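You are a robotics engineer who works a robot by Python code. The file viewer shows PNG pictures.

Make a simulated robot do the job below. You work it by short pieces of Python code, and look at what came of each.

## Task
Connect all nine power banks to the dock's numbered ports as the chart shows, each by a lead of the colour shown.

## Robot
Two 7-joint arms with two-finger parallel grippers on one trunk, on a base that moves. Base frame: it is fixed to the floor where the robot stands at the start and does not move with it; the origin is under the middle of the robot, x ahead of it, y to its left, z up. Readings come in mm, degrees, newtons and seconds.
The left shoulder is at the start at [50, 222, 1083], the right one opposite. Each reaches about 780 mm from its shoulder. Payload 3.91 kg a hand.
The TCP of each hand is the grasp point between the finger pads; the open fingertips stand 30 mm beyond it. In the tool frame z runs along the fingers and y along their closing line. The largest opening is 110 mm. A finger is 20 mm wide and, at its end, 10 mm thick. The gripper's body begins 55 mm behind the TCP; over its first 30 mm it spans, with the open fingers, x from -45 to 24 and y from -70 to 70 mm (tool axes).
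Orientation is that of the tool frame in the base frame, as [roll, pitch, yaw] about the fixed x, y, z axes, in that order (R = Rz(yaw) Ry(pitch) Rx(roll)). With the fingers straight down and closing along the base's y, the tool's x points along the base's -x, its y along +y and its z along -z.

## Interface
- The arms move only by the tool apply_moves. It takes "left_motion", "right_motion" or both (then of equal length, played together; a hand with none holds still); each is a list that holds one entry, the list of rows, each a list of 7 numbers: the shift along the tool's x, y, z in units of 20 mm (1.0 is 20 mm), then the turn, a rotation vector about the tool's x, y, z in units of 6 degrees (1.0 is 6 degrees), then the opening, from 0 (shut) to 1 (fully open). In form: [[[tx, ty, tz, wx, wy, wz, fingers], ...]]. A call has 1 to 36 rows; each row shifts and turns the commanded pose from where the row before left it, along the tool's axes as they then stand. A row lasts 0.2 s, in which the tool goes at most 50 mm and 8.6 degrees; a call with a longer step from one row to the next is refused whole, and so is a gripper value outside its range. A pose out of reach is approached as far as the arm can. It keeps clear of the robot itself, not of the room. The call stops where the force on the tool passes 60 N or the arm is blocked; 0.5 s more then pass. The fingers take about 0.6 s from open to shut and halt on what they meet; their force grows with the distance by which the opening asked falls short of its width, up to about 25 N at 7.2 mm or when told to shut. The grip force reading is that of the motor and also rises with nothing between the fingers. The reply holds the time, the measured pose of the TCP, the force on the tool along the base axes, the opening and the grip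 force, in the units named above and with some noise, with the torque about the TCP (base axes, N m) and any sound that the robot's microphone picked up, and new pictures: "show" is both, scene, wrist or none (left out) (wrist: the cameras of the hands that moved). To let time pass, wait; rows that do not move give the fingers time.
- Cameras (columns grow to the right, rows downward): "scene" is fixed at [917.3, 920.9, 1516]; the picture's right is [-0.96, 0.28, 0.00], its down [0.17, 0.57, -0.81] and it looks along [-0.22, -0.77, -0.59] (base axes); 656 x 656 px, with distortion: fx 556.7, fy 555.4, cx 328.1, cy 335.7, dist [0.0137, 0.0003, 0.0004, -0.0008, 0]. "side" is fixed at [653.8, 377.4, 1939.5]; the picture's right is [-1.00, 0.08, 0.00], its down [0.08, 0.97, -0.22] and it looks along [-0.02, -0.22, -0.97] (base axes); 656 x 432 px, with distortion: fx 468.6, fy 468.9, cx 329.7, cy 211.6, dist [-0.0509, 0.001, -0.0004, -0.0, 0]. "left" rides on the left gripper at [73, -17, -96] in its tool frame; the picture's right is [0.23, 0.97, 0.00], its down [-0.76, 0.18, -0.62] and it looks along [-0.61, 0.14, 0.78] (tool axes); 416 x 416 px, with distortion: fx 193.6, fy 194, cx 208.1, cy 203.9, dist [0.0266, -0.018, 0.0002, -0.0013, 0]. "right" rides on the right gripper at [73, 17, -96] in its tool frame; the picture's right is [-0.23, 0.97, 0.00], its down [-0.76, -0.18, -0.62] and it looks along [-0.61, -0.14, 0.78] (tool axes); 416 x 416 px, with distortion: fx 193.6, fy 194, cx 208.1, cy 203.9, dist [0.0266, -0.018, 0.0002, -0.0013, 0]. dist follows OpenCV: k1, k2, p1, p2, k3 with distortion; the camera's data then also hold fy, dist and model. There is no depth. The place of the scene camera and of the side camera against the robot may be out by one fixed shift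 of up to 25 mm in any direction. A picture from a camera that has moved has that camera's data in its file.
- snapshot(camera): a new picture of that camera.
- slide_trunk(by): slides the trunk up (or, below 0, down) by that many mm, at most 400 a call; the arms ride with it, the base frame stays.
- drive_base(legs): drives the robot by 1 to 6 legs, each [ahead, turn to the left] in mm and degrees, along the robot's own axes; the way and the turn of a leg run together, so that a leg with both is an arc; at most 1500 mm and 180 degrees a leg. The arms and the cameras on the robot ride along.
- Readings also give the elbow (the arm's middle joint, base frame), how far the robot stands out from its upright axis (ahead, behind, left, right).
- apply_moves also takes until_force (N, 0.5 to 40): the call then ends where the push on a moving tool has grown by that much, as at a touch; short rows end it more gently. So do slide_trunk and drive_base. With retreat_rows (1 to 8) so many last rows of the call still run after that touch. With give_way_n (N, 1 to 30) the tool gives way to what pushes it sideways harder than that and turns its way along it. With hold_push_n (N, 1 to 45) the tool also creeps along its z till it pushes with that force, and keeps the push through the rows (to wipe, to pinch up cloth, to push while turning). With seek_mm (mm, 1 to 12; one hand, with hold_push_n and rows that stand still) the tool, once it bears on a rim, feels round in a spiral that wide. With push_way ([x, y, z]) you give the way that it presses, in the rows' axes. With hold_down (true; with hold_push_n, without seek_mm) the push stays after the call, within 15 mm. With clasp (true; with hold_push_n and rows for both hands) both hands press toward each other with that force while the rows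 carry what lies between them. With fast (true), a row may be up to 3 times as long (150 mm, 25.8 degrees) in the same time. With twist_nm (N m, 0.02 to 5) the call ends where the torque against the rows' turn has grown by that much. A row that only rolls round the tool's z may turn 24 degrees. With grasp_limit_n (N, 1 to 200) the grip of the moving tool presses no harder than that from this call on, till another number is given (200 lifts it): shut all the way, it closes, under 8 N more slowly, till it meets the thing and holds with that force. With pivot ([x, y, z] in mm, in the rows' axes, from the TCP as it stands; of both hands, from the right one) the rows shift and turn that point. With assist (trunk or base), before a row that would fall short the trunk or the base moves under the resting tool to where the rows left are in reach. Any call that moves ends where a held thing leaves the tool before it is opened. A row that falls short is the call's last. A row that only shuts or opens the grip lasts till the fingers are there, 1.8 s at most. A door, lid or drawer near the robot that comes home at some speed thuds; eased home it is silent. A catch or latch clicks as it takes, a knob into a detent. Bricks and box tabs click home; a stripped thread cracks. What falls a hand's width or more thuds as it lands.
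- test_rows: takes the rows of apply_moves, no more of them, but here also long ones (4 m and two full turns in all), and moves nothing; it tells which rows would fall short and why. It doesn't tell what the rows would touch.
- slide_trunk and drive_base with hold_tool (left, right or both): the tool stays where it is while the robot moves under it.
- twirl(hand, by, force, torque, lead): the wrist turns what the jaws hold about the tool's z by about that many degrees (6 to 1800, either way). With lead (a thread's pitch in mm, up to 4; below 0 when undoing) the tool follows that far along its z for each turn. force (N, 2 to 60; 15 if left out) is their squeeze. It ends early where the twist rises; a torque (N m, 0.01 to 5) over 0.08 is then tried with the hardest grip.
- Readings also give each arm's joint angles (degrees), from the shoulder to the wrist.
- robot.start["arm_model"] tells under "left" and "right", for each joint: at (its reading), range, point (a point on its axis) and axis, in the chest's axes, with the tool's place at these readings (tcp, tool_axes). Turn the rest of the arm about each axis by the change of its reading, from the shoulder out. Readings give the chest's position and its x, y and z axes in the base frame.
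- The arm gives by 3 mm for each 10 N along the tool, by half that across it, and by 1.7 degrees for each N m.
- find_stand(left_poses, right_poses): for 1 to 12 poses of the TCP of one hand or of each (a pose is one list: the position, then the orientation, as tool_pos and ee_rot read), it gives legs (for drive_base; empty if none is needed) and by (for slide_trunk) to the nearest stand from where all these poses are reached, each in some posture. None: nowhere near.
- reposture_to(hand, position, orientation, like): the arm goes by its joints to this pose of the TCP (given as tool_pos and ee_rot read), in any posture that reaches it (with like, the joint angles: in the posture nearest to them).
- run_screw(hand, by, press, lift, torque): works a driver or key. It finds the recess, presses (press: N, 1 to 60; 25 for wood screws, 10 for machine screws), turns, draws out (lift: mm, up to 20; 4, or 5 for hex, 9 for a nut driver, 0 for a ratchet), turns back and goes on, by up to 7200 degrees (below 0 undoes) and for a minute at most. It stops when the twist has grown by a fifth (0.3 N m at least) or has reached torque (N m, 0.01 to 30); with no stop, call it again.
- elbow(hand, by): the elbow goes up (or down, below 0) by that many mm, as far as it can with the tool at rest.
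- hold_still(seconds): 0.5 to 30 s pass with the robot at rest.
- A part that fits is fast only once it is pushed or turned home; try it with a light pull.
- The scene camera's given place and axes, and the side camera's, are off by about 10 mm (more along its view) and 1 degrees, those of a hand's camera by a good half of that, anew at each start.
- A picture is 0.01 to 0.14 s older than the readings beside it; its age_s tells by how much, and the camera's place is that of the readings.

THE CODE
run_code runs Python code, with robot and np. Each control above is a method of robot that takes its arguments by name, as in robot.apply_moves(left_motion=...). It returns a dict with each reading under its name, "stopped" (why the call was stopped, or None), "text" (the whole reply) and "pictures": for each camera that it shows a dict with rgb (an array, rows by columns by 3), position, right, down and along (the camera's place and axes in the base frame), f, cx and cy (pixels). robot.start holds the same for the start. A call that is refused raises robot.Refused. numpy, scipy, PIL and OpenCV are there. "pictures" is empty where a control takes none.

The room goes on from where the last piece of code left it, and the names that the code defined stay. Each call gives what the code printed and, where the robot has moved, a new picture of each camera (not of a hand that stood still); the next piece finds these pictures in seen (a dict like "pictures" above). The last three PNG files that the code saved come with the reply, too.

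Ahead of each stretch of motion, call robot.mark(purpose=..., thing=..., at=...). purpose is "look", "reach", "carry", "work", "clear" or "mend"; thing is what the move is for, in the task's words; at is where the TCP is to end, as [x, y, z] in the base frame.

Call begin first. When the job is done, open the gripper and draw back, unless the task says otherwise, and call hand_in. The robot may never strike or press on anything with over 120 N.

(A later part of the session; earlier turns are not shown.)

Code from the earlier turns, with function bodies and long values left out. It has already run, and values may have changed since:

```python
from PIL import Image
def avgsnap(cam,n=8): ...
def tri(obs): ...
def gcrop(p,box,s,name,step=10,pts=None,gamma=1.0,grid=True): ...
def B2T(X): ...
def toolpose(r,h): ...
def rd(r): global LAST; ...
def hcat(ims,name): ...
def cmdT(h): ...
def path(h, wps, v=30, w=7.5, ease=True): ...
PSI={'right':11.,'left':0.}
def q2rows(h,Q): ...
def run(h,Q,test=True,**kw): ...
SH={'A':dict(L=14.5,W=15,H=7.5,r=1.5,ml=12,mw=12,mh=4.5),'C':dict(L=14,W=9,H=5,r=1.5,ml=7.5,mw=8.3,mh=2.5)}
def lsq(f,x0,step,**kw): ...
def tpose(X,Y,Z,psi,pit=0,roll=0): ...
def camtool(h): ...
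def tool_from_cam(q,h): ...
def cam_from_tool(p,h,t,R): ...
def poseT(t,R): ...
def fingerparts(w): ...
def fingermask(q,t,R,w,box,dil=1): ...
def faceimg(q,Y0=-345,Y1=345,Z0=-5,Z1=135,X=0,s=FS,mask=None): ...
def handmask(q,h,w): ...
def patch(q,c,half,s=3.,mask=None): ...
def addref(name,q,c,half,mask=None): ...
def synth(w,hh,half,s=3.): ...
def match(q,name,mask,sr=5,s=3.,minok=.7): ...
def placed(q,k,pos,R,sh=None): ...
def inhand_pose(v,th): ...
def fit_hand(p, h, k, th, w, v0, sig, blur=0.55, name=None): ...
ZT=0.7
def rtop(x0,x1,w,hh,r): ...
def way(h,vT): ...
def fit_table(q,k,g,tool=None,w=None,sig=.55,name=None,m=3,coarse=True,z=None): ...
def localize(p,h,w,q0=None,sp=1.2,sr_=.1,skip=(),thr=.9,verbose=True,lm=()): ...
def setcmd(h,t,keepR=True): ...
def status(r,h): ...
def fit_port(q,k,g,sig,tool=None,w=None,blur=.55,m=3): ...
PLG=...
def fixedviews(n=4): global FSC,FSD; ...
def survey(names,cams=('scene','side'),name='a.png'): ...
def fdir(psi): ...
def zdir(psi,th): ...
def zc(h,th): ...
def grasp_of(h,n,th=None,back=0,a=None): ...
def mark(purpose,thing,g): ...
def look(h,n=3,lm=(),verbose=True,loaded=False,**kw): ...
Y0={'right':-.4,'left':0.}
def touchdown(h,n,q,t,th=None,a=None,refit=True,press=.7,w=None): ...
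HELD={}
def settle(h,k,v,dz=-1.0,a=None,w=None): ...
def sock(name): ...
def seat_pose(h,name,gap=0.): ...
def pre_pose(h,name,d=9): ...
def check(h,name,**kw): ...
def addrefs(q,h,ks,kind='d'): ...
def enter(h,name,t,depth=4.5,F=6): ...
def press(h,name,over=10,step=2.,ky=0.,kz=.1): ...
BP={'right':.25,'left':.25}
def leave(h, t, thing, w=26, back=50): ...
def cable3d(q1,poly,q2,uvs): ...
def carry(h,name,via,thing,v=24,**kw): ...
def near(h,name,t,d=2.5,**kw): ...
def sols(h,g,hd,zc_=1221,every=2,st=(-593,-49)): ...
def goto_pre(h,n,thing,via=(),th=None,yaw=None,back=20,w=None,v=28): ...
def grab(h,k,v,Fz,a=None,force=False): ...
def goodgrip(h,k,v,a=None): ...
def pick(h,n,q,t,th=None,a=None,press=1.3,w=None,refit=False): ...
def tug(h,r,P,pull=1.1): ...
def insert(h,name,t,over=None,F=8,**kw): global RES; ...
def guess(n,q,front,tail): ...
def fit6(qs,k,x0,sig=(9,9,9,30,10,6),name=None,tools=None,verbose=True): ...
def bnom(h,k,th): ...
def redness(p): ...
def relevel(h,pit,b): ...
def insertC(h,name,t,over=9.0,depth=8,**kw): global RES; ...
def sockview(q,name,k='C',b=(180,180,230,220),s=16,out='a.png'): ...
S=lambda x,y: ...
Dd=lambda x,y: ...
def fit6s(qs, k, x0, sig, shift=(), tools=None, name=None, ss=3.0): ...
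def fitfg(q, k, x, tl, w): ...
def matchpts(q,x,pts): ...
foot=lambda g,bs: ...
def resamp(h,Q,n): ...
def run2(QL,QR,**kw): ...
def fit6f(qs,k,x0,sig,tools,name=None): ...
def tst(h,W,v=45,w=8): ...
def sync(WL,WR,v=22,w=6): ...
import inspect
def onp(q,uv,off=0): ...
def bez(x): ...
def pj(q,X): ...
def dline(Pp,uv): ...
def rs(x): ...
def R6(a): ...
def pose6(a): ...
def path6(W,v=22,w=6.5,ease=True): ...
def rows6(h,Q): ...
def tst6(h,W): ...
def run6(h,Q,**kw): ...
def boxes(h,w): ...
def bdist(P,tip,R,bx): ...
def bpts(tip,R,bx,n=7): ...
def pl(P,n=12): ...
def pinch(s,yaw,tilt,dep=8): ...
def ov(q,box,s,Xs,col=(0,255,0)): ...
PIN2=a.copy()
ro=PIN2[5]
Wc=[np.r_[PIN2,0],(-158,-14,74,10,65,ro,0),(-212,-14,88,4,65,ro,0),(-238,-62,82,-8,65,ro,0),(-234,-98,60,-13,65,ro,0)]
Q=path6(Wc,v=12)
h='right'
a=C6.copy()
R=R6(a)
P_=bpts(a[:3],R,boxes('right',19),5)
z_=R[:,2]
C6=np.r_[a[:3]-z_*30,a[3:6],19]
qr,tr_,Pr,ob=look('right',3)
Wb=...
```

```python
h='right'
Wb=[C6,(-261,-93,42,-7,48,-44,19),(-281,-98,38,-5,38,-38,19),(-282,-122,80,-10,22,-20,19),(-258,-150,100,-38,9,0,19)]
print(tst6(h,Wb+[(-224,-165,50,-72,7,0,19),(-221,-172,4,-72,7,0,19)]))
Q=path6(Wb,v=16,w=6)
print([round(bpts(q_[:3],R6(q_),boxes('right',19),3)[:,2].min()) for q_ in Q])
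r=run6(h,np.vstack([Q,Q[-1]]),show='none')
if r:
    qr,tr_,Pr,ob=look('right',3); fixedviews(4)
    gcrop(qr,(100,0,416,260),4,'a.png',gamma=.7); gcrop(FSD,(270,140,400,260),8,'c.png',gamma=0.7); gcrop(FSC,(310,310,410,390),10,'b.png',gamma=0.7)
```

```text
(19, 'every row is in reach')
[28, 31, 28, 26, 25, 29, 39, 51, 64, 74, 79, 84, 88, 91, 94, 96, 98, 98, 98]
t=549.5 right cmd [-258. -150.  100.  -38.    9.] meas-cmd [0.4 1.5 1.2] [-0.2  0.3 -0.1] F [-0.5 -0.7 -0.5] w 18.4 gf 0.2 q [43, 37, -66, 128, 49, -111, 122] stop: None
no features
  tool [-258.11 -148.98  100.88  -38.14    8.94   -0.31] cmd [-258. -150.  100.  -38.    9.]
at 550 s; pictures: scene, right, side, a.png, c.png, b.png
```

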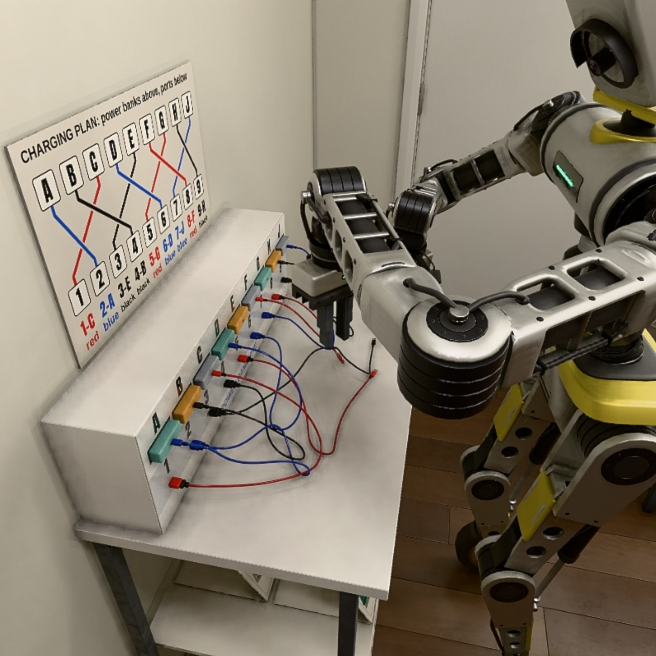

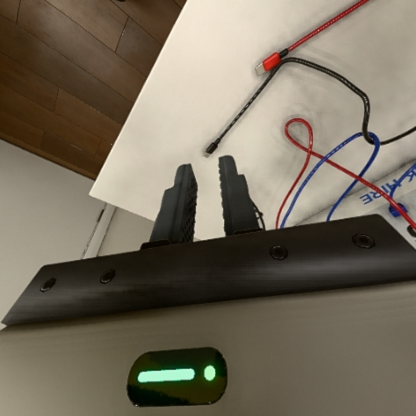

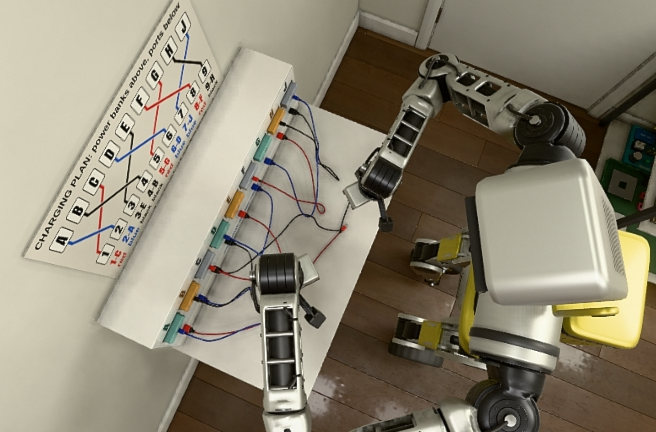

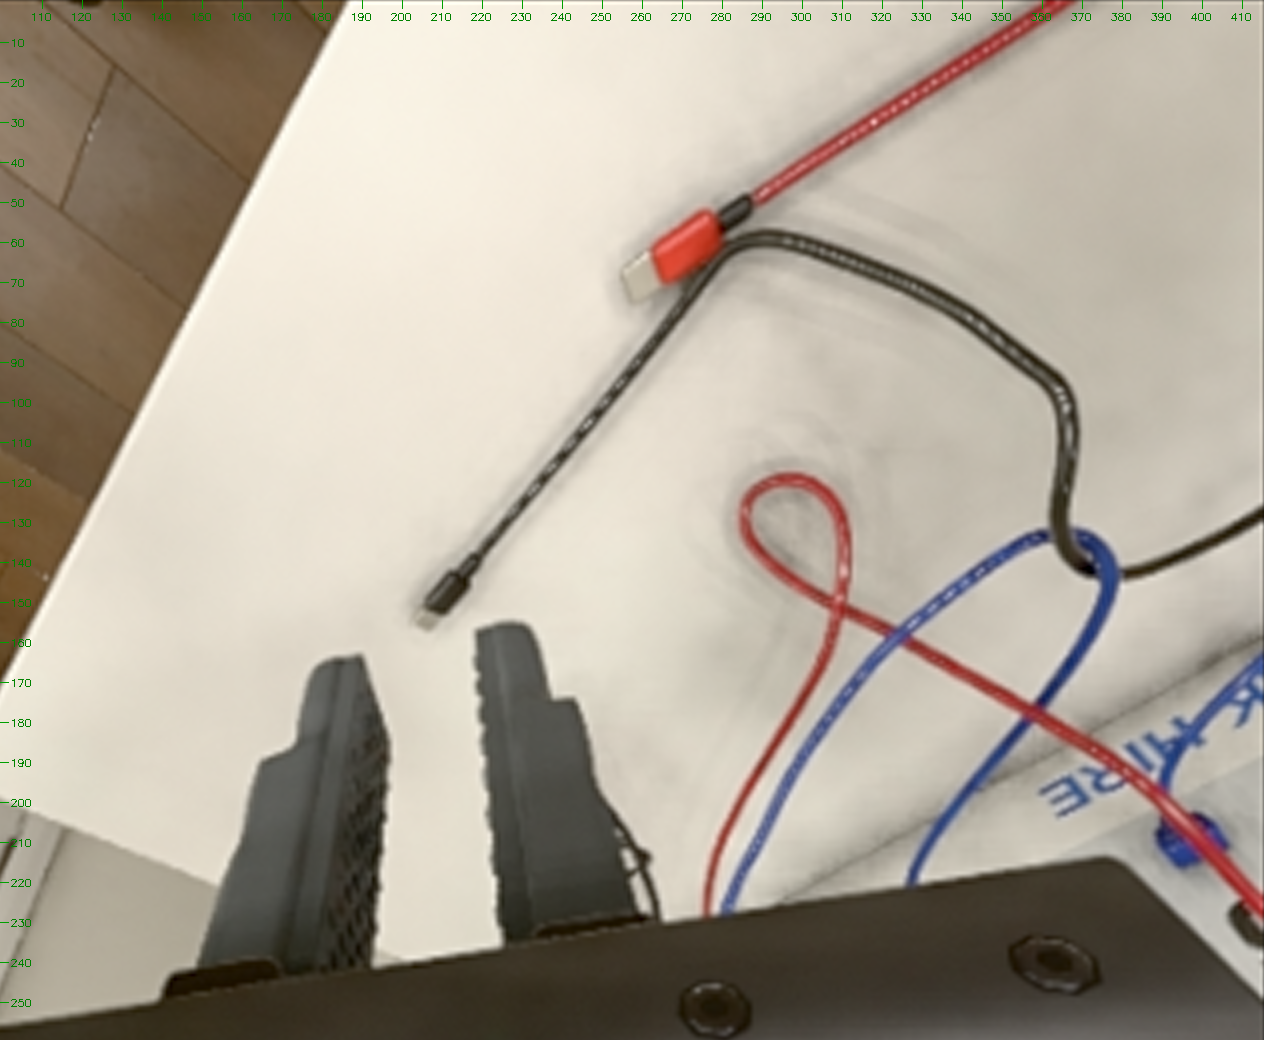

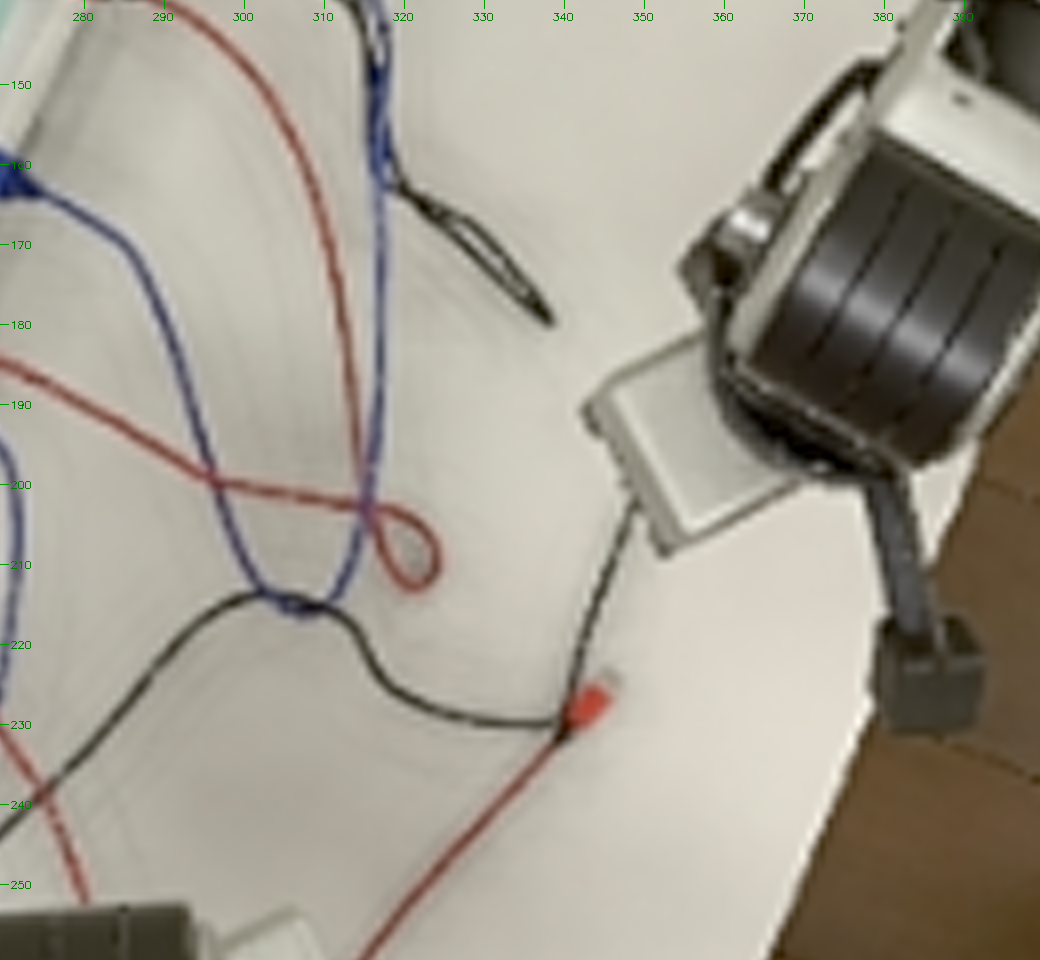

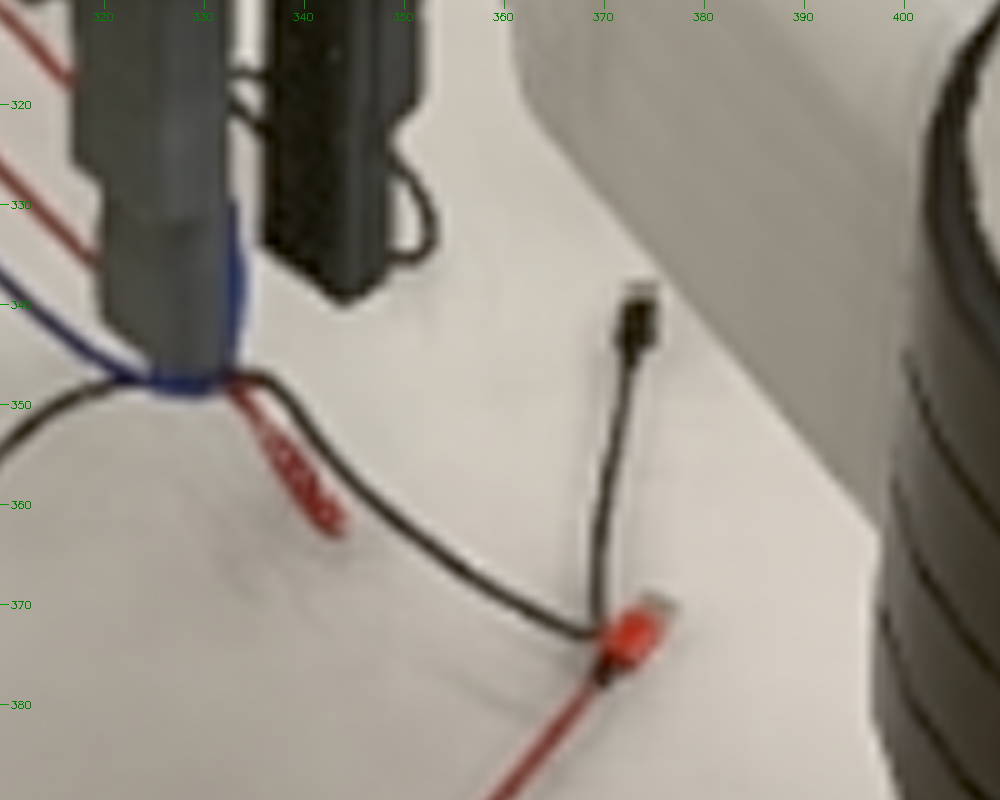

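```python
print(guess('K2C',qr,np.array((208.5,152.5)),np.array((218,140.))))
x=fit6f([qr,FSC],'C',[*PLG['K2C'][:2],ZT+3,-88,0,0],[5,5,2,8,8,15],[(tr_,18.4),None],'a.png')
x1,rms,im=fit_table(qr,'C',[x[0],x[1],x[3]],tr_,18.4,coarse=False); print(x1,rms)
PLG['K2C']=x1
g=grasp_of('right','K2C',7,a=12.8); gb=grasp_of('right','K2C',7,back=20,a=12.8); print(g)
print(tst('right',[gb,g,(-225,-150,70,-70,7),(-170,-60,150,-25,7),(-90,0,150,0,7),(-20,0,145,0,7)]))
print(robot.start['arm_model']['right'][6] if isinstance(robot.start['arm_model']['right'],list) else robot.start['arm_model']['right'].keys())
```

```text
[-226.15 -182.06  -86.07]
C [-226.  -183.2    0.8  -89.5   -1.6  -17.7] lift -2.1 sd [0.09 0.11 0.23 0.56 0.84 1.75] cost 310
[-226.94 -182.15  -88.67] 11.082540488517951
[-227.24 -169.35    2.52  -88.67    7.  ]
(21, 'every row is in reach')
dict_keys(['at', 'range', 'point', 'axis', 'slides', 'tcp', 'tool_axes'])
at 550 s; pictures: scene, side, a.png
```

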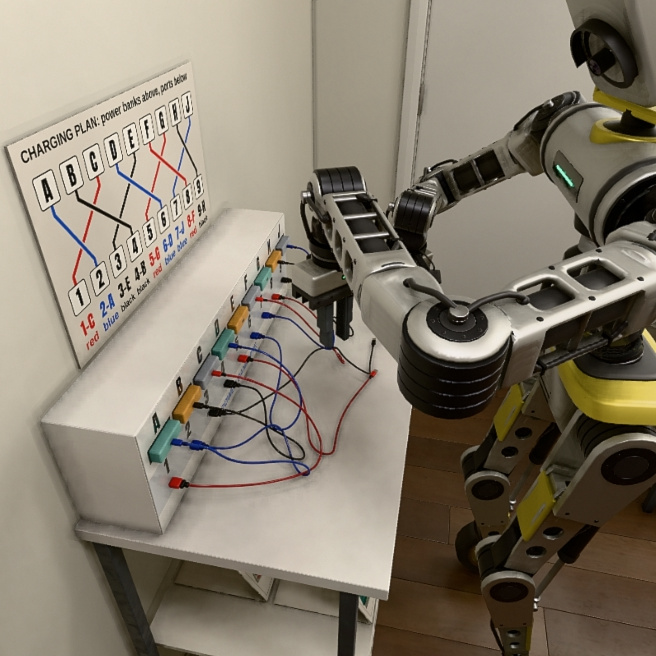

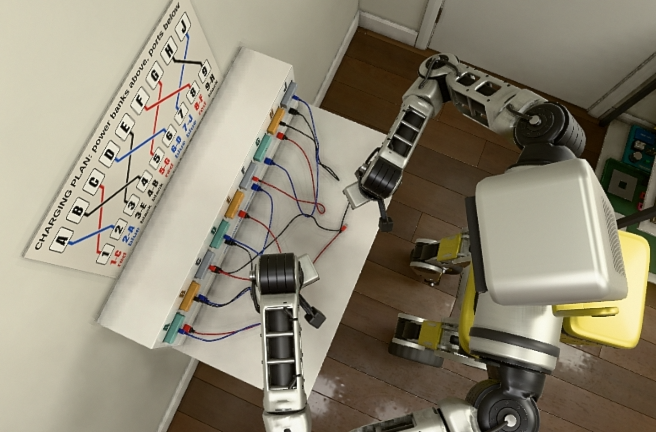

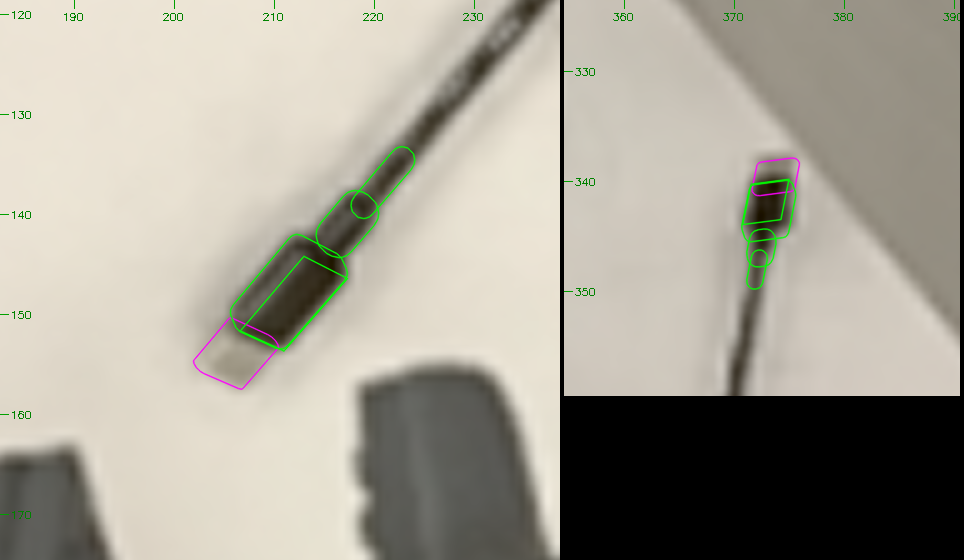

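```python
h='right'; n='K2C'
g=grasp_of(h,n,7,back=20,a=12.8); g2=grasp_of(h,n,7,back=50,a=12.8); mark('reach','small plug of the black lead of port 3',g)
Q=path(h,[np.r_[g2+[-3,0,0,10,0],19],np.r_[g,19]],v=24); r=run(h,np.vstack([Q,Q[-1]]),show='none')
q,t,P,ob=look(h,4); fixedviews(3)
x=fit6f([q],'C',[*PLG[n][:2],ZT+3,PLG[n][2],0,0],[5,5,.5,8,8,25],[(t,LAST[h+'_grip_width'])],'a.png')
x1,rms,im=fit_table(q,'C',PLG[n],t,LAST[h+'_grip_width']); print(x1,rms); Image.fromarray(im).save('b.png')
gcrop(q,(165,110,245,190),12,'c.png',gamma=.55)
```

```text
t=551.8 right cmd [-227.29 -166.92   22.37  -88.67    7.  ] meas-cmd [-0.3  1.3  1.9] [-0.3  0.4 -0.1] F [ 0.2  0.3 -0.2] w 18.4 gf 0.1 q [40, 37, -67, 110, 48, -100, 161] stop: None
no features
  tool [-227.63 -166.02   23.79  -88.82    7.33   -0.38] cmd [-227.29 -166.92   22.37  -88.67    7.  ]
C [-228.7 -180.5    4.   -86.6    3.3  -23.3] lift 1.1 sd [0.07 0.36 0.49 0.26 0.7  1.75] cost 353
[-228.8  -181.52  -87.57] 14.199545852778327
at 552 s; pictures: scene, right, side, a.png, b.png, c.png
```

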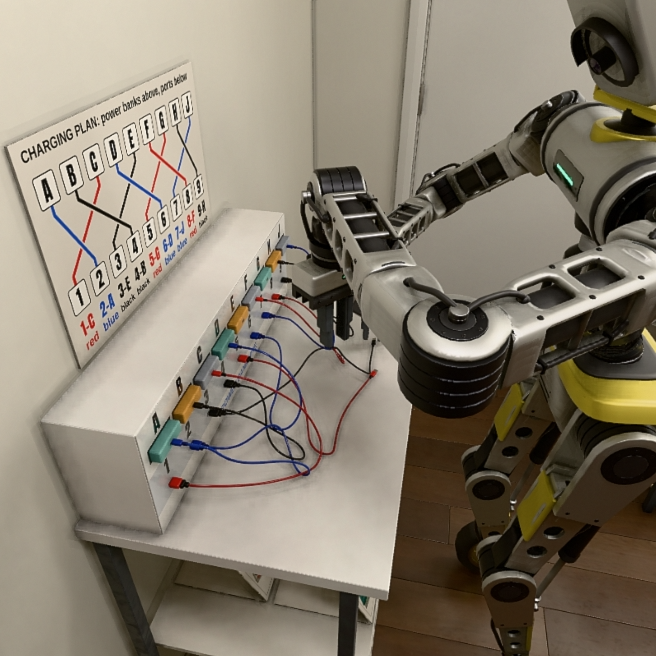

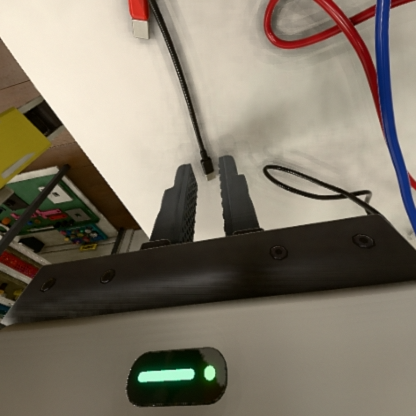

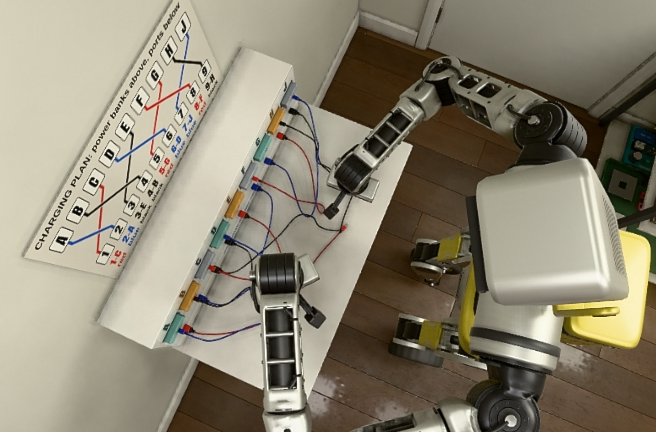

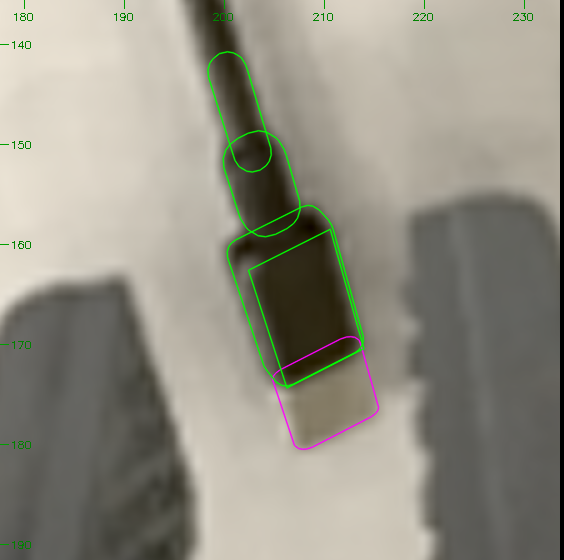

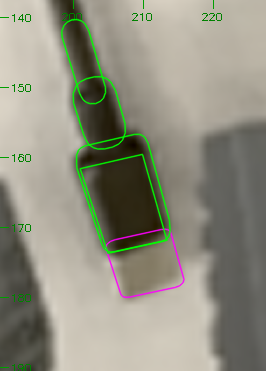

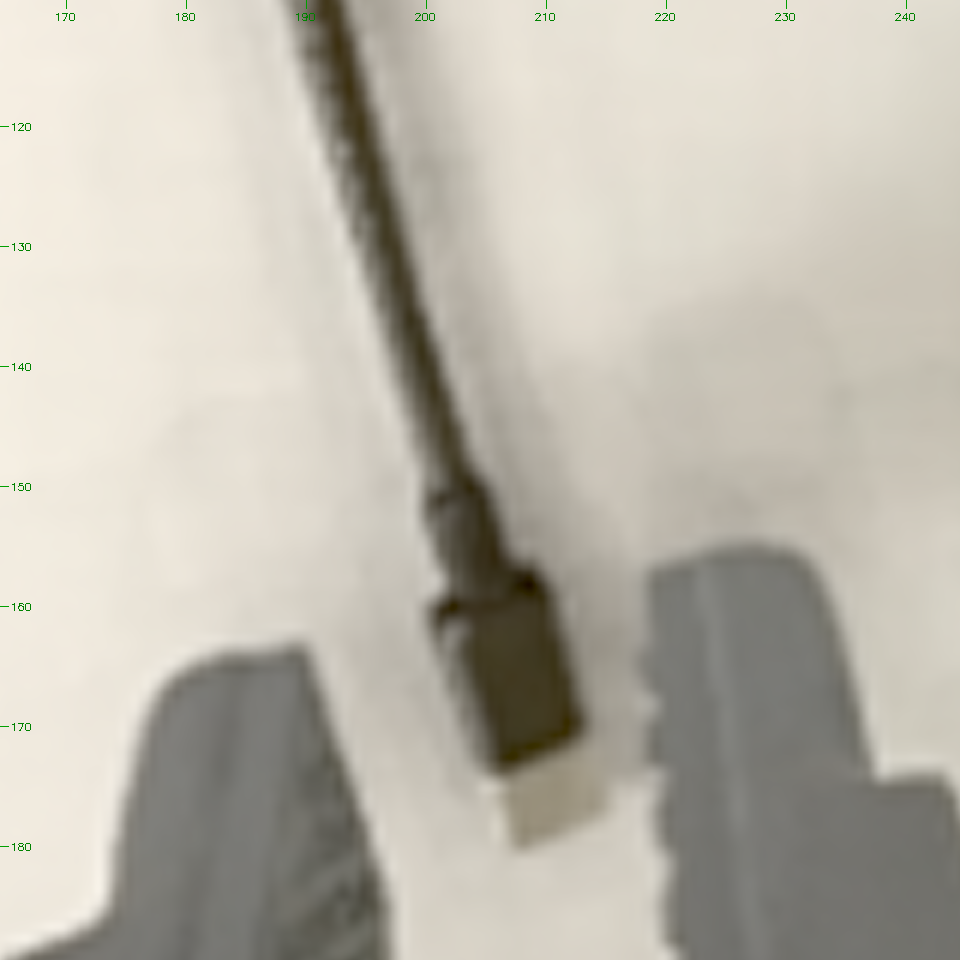

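```python
PLG[n]=np.array([-228.8,-181.2,-87.3]); LIFT=0
ok=pick(h,n,q,t,a=12.8,press=1.1); print(ok)
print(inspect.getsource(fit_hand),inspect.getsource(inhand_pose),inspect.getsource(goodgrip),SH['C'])
gcrop(HELD[h]['pic'],(175,130,235,195),14,'c.png',gamma=.5)
```

```text
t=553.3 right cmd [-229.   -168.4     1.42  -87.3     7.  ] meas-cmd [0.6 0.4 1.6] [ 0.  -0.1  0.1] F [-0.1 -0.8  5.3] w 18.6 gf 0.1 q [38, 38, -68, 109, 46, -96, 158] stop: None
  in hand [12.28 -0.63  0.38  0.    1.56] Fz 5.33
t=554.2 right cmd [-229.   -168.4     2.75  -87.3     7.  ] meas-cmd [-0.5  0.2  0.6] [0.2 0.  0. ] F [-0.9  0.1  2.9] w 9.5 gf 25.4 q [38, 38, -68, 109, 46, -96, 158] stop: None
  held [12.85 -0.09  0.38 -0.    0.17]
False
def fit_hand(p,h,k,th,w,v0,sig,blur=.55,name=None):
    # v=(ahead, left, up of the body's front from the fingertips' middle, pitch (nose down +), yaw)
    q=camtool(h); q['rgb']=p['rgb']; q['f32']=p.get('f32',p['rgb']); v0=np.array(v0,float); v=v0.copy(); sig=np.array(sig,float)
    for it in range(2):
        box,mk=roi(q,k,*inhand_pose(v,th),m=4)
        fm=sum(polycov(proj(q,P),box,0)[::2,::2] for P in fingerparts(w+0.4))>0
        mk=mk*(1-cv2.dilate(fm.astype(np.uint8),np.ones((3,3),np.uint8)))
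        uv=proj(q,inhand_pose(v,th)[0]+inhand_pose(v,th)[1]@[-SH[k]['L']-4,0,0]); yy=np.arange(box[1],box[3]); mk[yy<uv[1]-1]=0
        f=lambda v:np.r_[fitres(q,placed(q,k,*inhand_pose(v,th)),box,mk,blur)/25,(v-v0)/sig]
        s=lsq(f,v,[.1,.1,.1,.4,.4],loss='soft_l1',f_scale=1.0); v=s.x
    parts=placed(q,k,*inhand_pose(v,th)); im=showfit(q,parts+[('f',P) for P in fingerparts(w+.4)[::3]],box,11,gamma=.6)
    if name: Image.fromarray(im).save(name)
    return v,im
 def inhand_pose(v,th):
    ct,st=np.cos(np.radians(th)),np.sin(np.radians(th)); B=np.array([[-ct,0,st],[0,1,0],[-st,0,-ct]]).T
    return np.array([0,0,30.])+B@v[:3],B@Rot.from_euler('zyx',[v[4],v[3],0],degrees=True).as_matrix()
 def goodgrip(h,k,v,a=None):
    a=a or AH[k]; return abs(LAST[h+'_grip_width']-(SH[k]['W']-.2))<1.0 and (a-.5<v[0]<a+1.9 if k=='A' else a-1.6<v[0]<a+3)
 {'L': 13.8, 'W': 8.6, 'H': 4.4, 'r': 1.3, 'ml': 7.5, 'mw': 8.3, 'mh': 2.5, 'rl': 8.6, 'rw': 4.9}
at 554 s; pictures: scene, right, side, b.png, c.png
```

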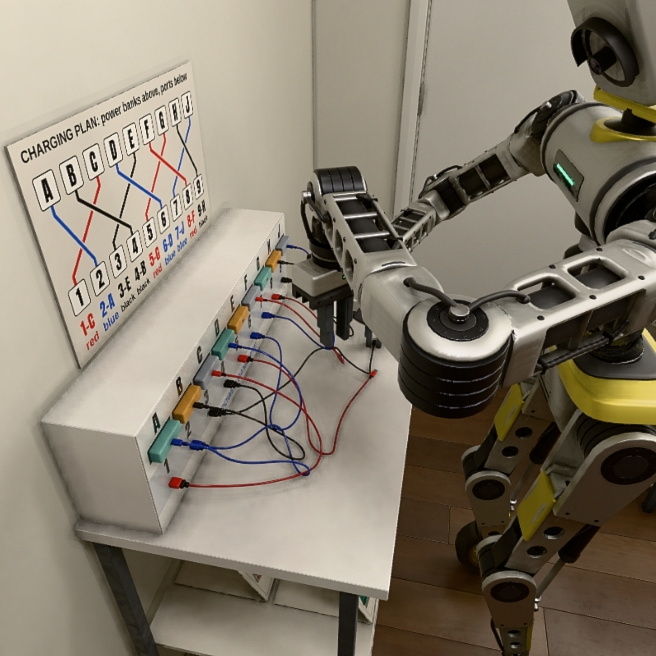

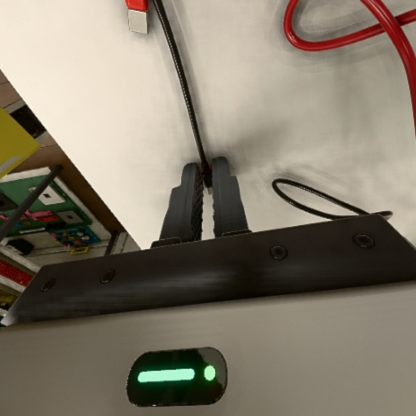

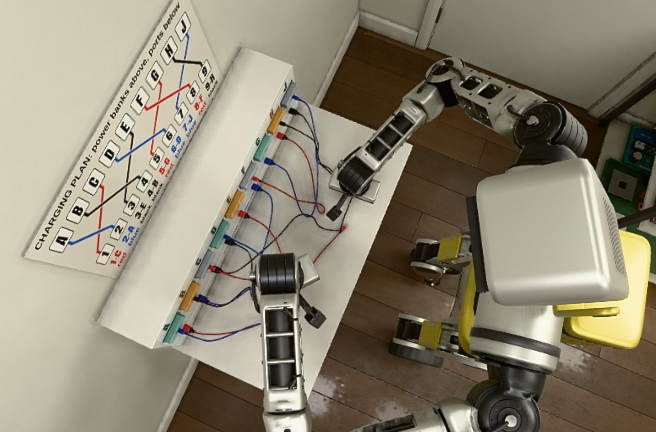

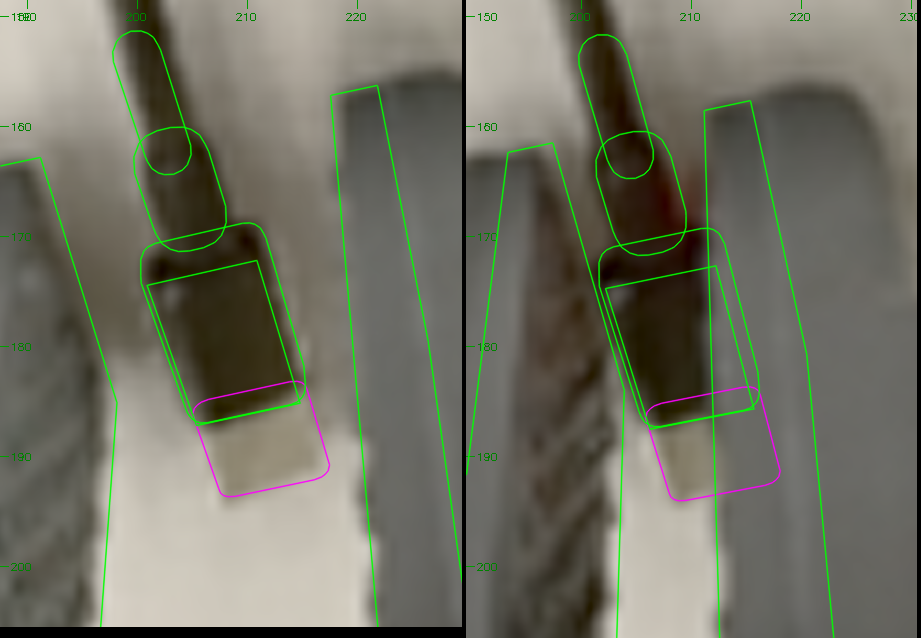

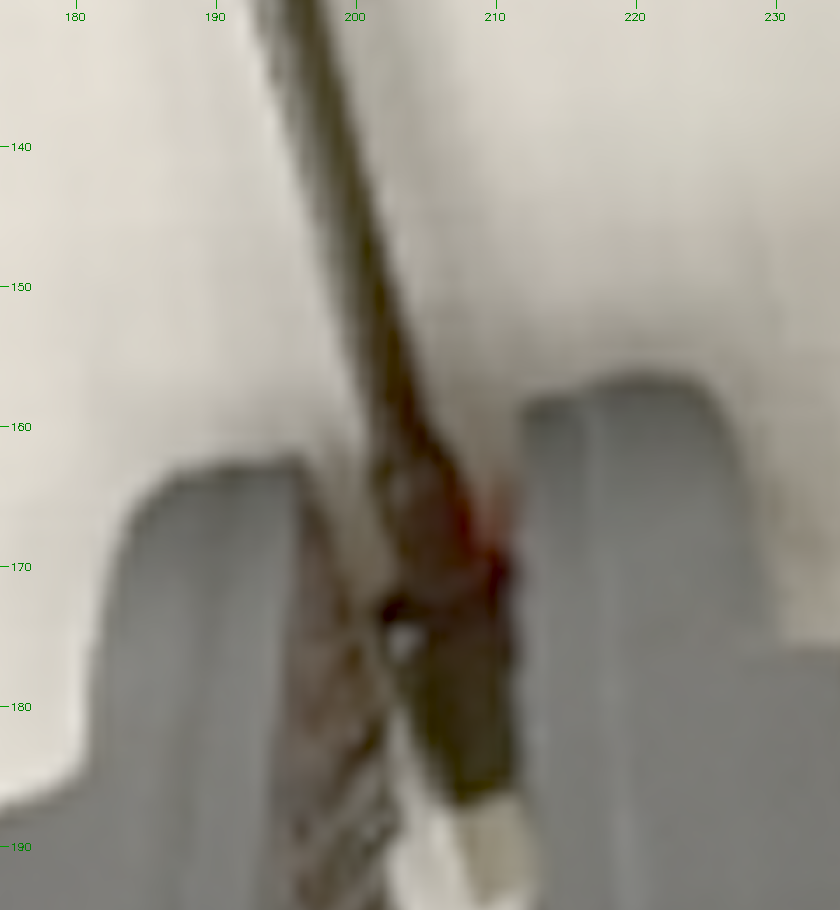

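```python
r=rd(robot.hold_still(seconds=2)); print(r['right_grip_width'],r['right_grip_force'])
q2,t2,P2,ob=look(h,6); fixedviews(6)
for r0 in (-10,-30):
    x=fit6f([q],'C',[-228.8,-181,ZT+3.5,-87.3,0,r0],[5,5,.3,3,2,25],[(t,18.4)],'a.png')
for r0 in (-10,-30):
    x=fit6f([q2],'C',[-228.8,-181,ZT+3.5,-87.3,0,r0],[5,5,.3,3,2,25],[(t2,9.5)],'b.png')
print(ZT,Y0)
```

```text
9.5 24.8
no features
  tool [-229.34 -168.53    3.42  -87.27    6.84   -0.01] cmd [-229.   -168.4     2.75  -87.3     7.  ]
C [-228.7 -180.3    4.2  -86.6    3.3  -23.7] lift 1.3 sd [0.05 0.21 0.28 0.25 0.64 1.66] cost 367
C [-228.7 -180.4    4.1  -86.6    3.2  -23.4] lift 1.2 sd [0.05 0.22 0.29 0.25 0.64 1.69] cost 367
C [-228.6 -180.6    4.2  -86.    -0.1  -15.7] lift 1.3 sd [0.13 0.35 0.3  0.42 1.35 7.27] cost 16
C [-228.7 -180.5    4.2  -86.     0.3  -17.8] lift 1.3 sd [0.14 0.33 0.3  0.42 1.31 7.16] cost 16
0.7 {'right': -0.4, 'left': 0.5}
at 556 s; pictures: scene, side, a.png, b.png
```

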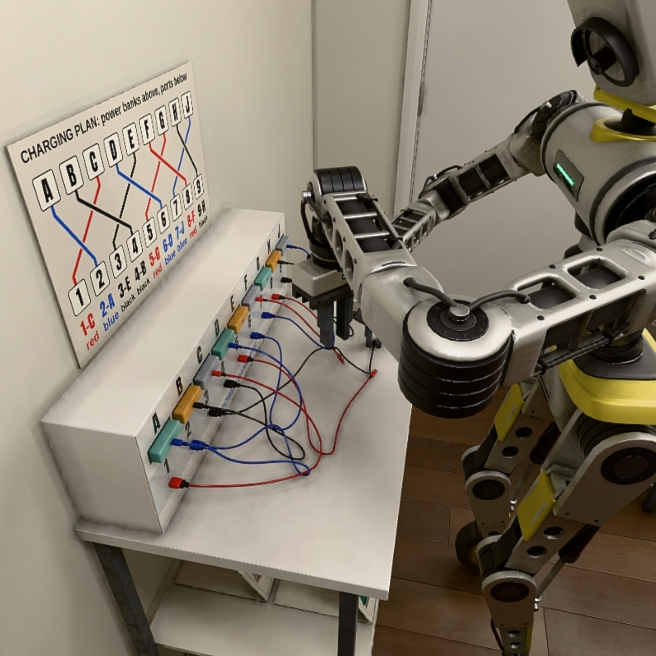

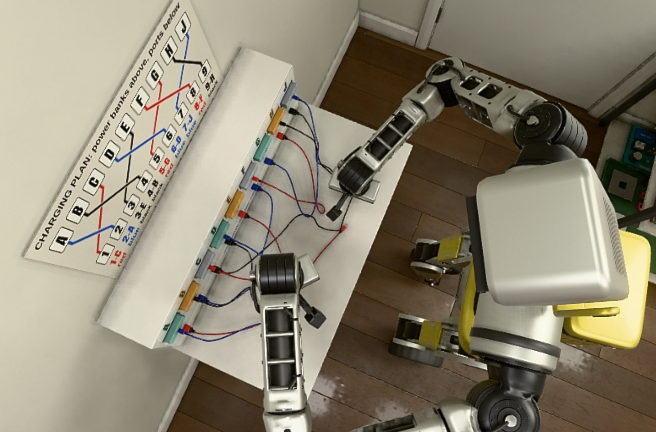

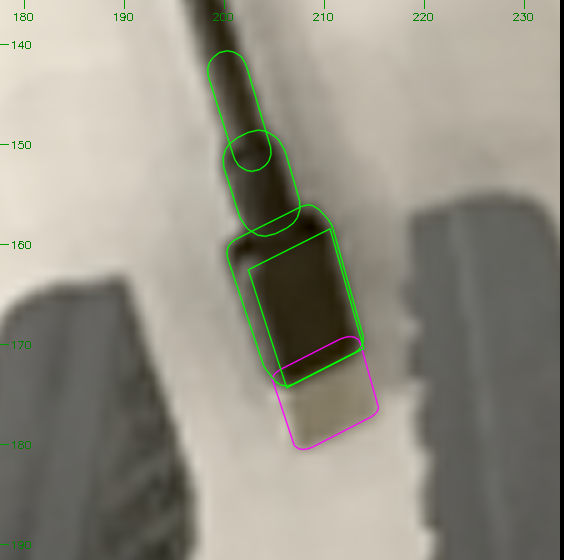

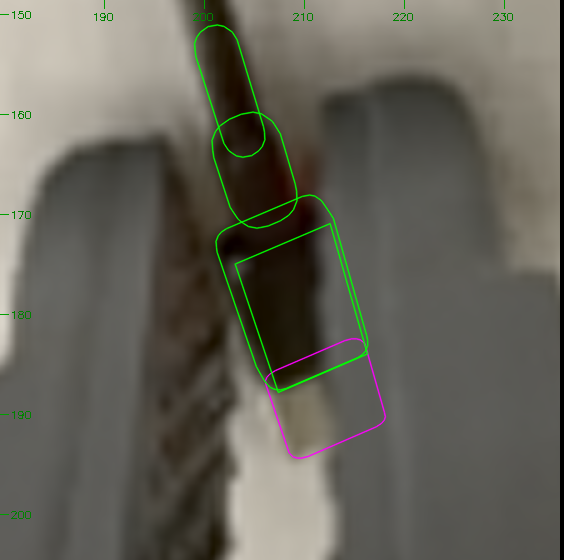

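```python
c=cmdT(h); c[3]=PSI[h]; mark('mend','small plug of the black lead (lay it flat in the grip)',c)
g=c.copy(); g[4]=3; g[2]=5.3; g[:2]-=fdir(c[3])[:2]*0.4
r=run(h,[np.r_[c,14],np.r_[(c+g)/2+[0,0,.5,0,0],14],np.r_[g,14],np.r_[g,14],np.r_[g,14]],show='none')
q3,t3,P3,ob=look(h,5)
x=fit6f([q3],'C',[-228.7,-180.5,ZT+3.5,-86.5,0,-20],[5,5,.3,3,2,25],[(t3,LAST[h+'_grip_width'])],'a.png')
```

```text
t=557.6 right cmd [-229.02 -168.      5.3   -87.3     3.  ] meas-cmd [-0.1  1.4 -0.2] [ 0.  -0.2  0. ] F [ 0.1 -0.   0.1] w 14.5 gf 0.0 q [36, 40, -66, 110, 47, -92, 157] stop: None
no features
  tool [-229.47 -167.01    5.04  -87.24    2.98    0.15] cmd [-229.02 -168.      5.3   -87.3     3.  ]
C [-229.6 -180.3    4.3  -86.7    2.9  -15.7] lift 1.4 sd [0.06 0.24 0.31 0.27 0.71 1.92] cost 211
at 558 s; pictures: scene, right, side, a.png
```

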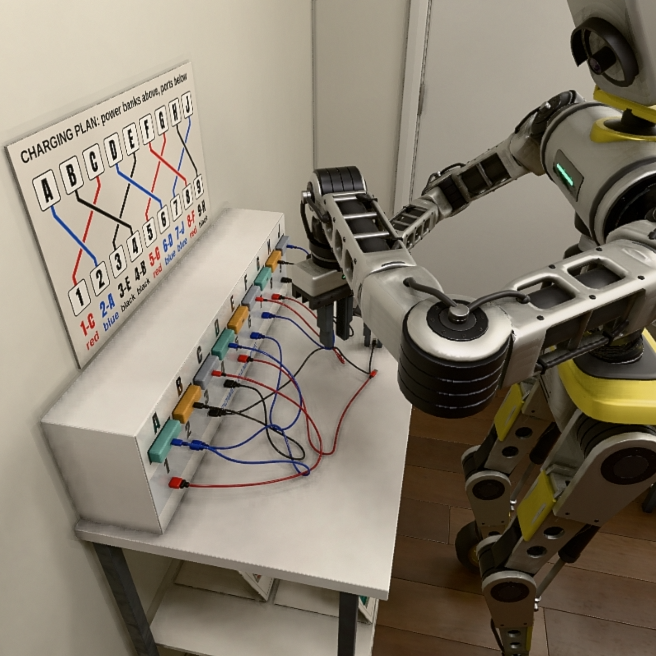

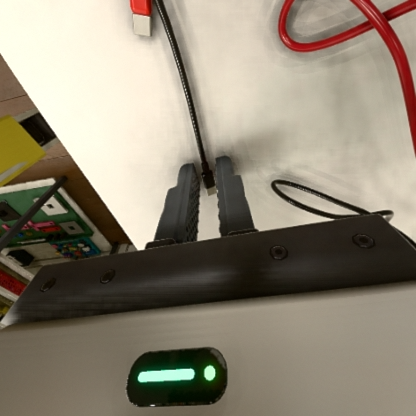

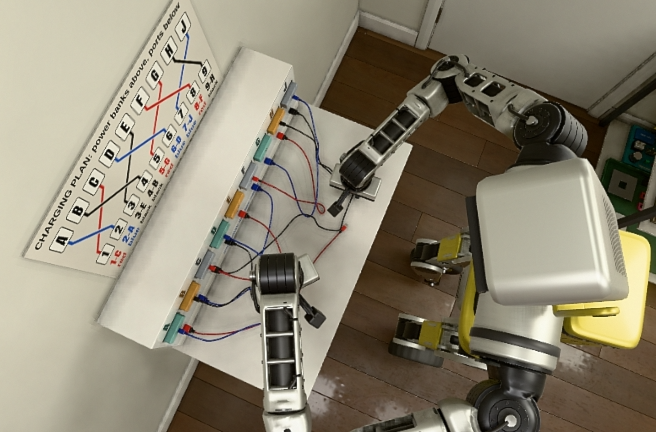

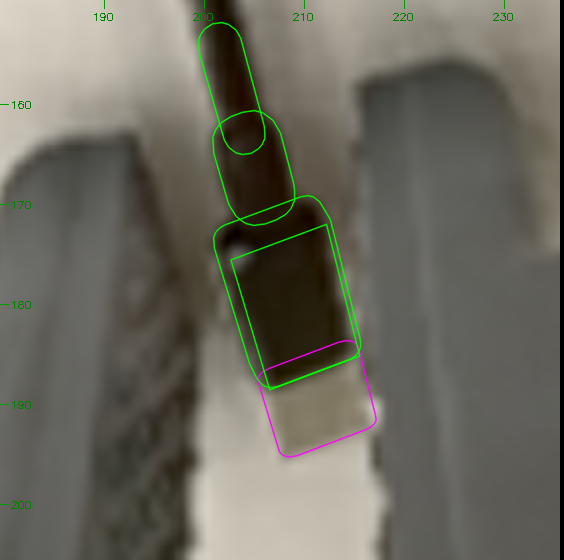

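```python
r=run(h,[np.r_[g,0]]*3,grasp_limit_n=4,show='none')
if 8.0<r[h+'_grip_width']<10.5:
    Q=[np.r_[g-[0,0,d,0,0],0] for d in (1.3,2.6,3.9,5.0,5.0,5.0)]
    r=run(h,Q,show='none')
q3,t3,P3,ob=look(h,5)
x=fit6f([q3],'C',[-229.5,-180.3,ZT+2.4,-87,0,-5],[5,5,.3,3,2,25],[(t3,LAST[h+'_grip_width'])],'a.png')
```

```text
t=558.8 right cmd [-229.02 -168.      5.3   -87.3     3.  ] meas-cmd [-0.   1.2 -0.3] [ 0.2 -0.3  0.2] F [0.  0.  0.1] w 8.7 gf 14.9 q [36, 40, -66, 110, 47, -92, 157] stop: None
t=560.1 right cmd [-229.02 -168.      0.3   -87.3     3.  ] meas-cmd [-1.   0.4  3.6] [ 0.2 -0.1  0.1] F [-2.2 -0.2  8.9] w 8.5 gf 14.5 q [36, 40, -66, 110, 47, -92, 157] stop: None
no features
  tool [-229.74 -168.05    3.77  -87.19    2.83    0.13] cmd [-229.02 -168.      0.3   -87.3     3.  ]
C [-228.9 -181.9    3.1  -85.8    0.9   27.1] lift 0.2 sd [0.52 0.36 0.3  1.9  1.89 9.72] cost 18
at 560 s; pictures: scene, right, side, a.png
```

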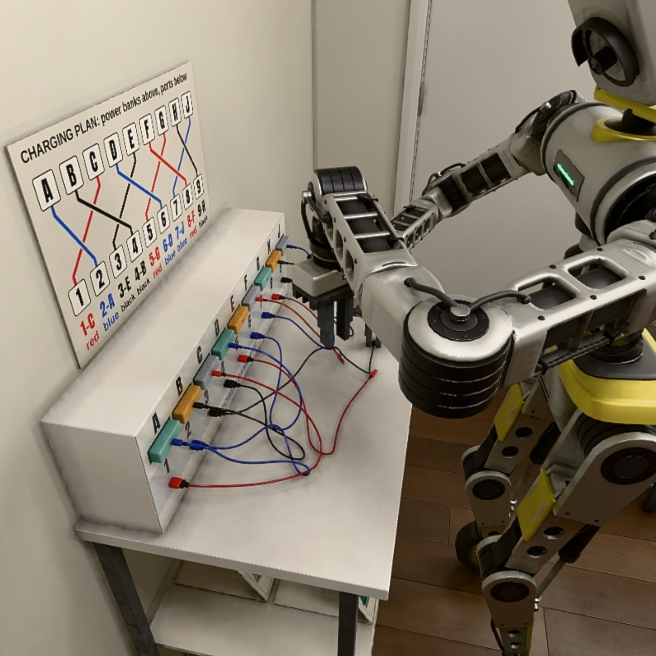

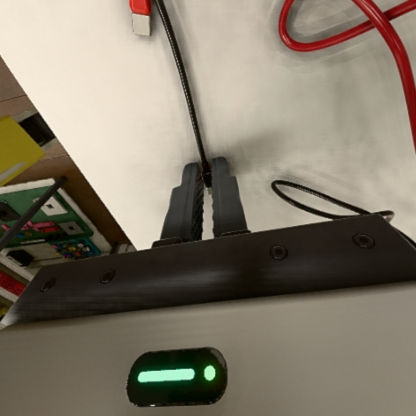

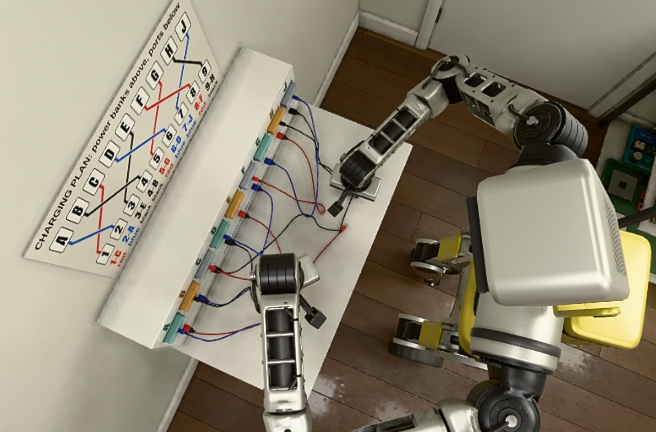

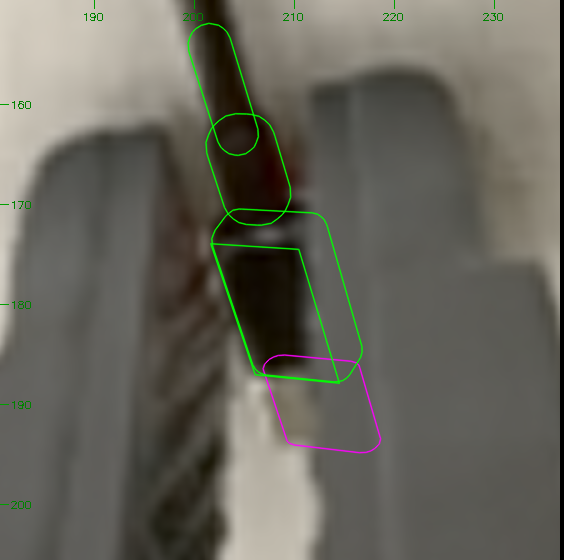

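```python
r=run(h,[np.r_[g-[0,0,5,0,0],0],np.r_[g-[0,0,3.6,0,0],0]]+[np.r_[g-[0,0,2.4,0,0],0]]*3,grasp_limit_n=200,show='none')
p=avgsnap(h,5); print(poseT(*toolpose(LAST,h)),bnom(h,'C',3),BP)
b0=bnom(h,'C',3)-1.0
v,im=fit_hand(p,h,'C',3,r[h+'_grip_width'],[13.5,Y0[h],b0,0,0],[3,.3,.02,.02,.3]); print(v)
v2,im2=fit_hand(p,h,'C',3,r[h+'_grip_width'],[13.5,Y0[h],b0,0,0],[3,.3,.02,6,.3]); print(v2)
HELD[h]=dict(k='C',v=v,th=3,pic=p); hcat([im,im2],'a.png'); print(goodgrip(h,'C',v,12.8))
tg=pre_pose(h,'E'); print(tg)
via=[(-230,-160,35,-84,3),(-228,-120,100,-60,3),(-190,-45,150,-22,3),(-120,-3,152,-3,3),(-70,0,147,0,3)]
print(tst(h,via+[tg]))
```

```text
t=561.2 right cmd [-229.02 -168.      2.9   -87.3     3.  ] meas-cmd [-0.8  0.4  1.1] [ 0.2 -0.1  0.1] F [-1.1  0.3  4.8] w 8.5 gf 13.9 q [36, 40, -66, 110, 47, -92, 157] stop: None
[-229.73 -167.52    3.96  -87.16    2.8     0.1 ] 1.0766404375705618 {'right': 0.25, 'left': 0.0}
[12.32  0.05  0.08  0.    0.23]
[12.31  0.05  0.08  0.69  0.21]
True
[-44.82   0.4  144.67   0.     3.  ]
(13, 'every row is in reach')
at 561 s; pictures: scene, side, a.png
```

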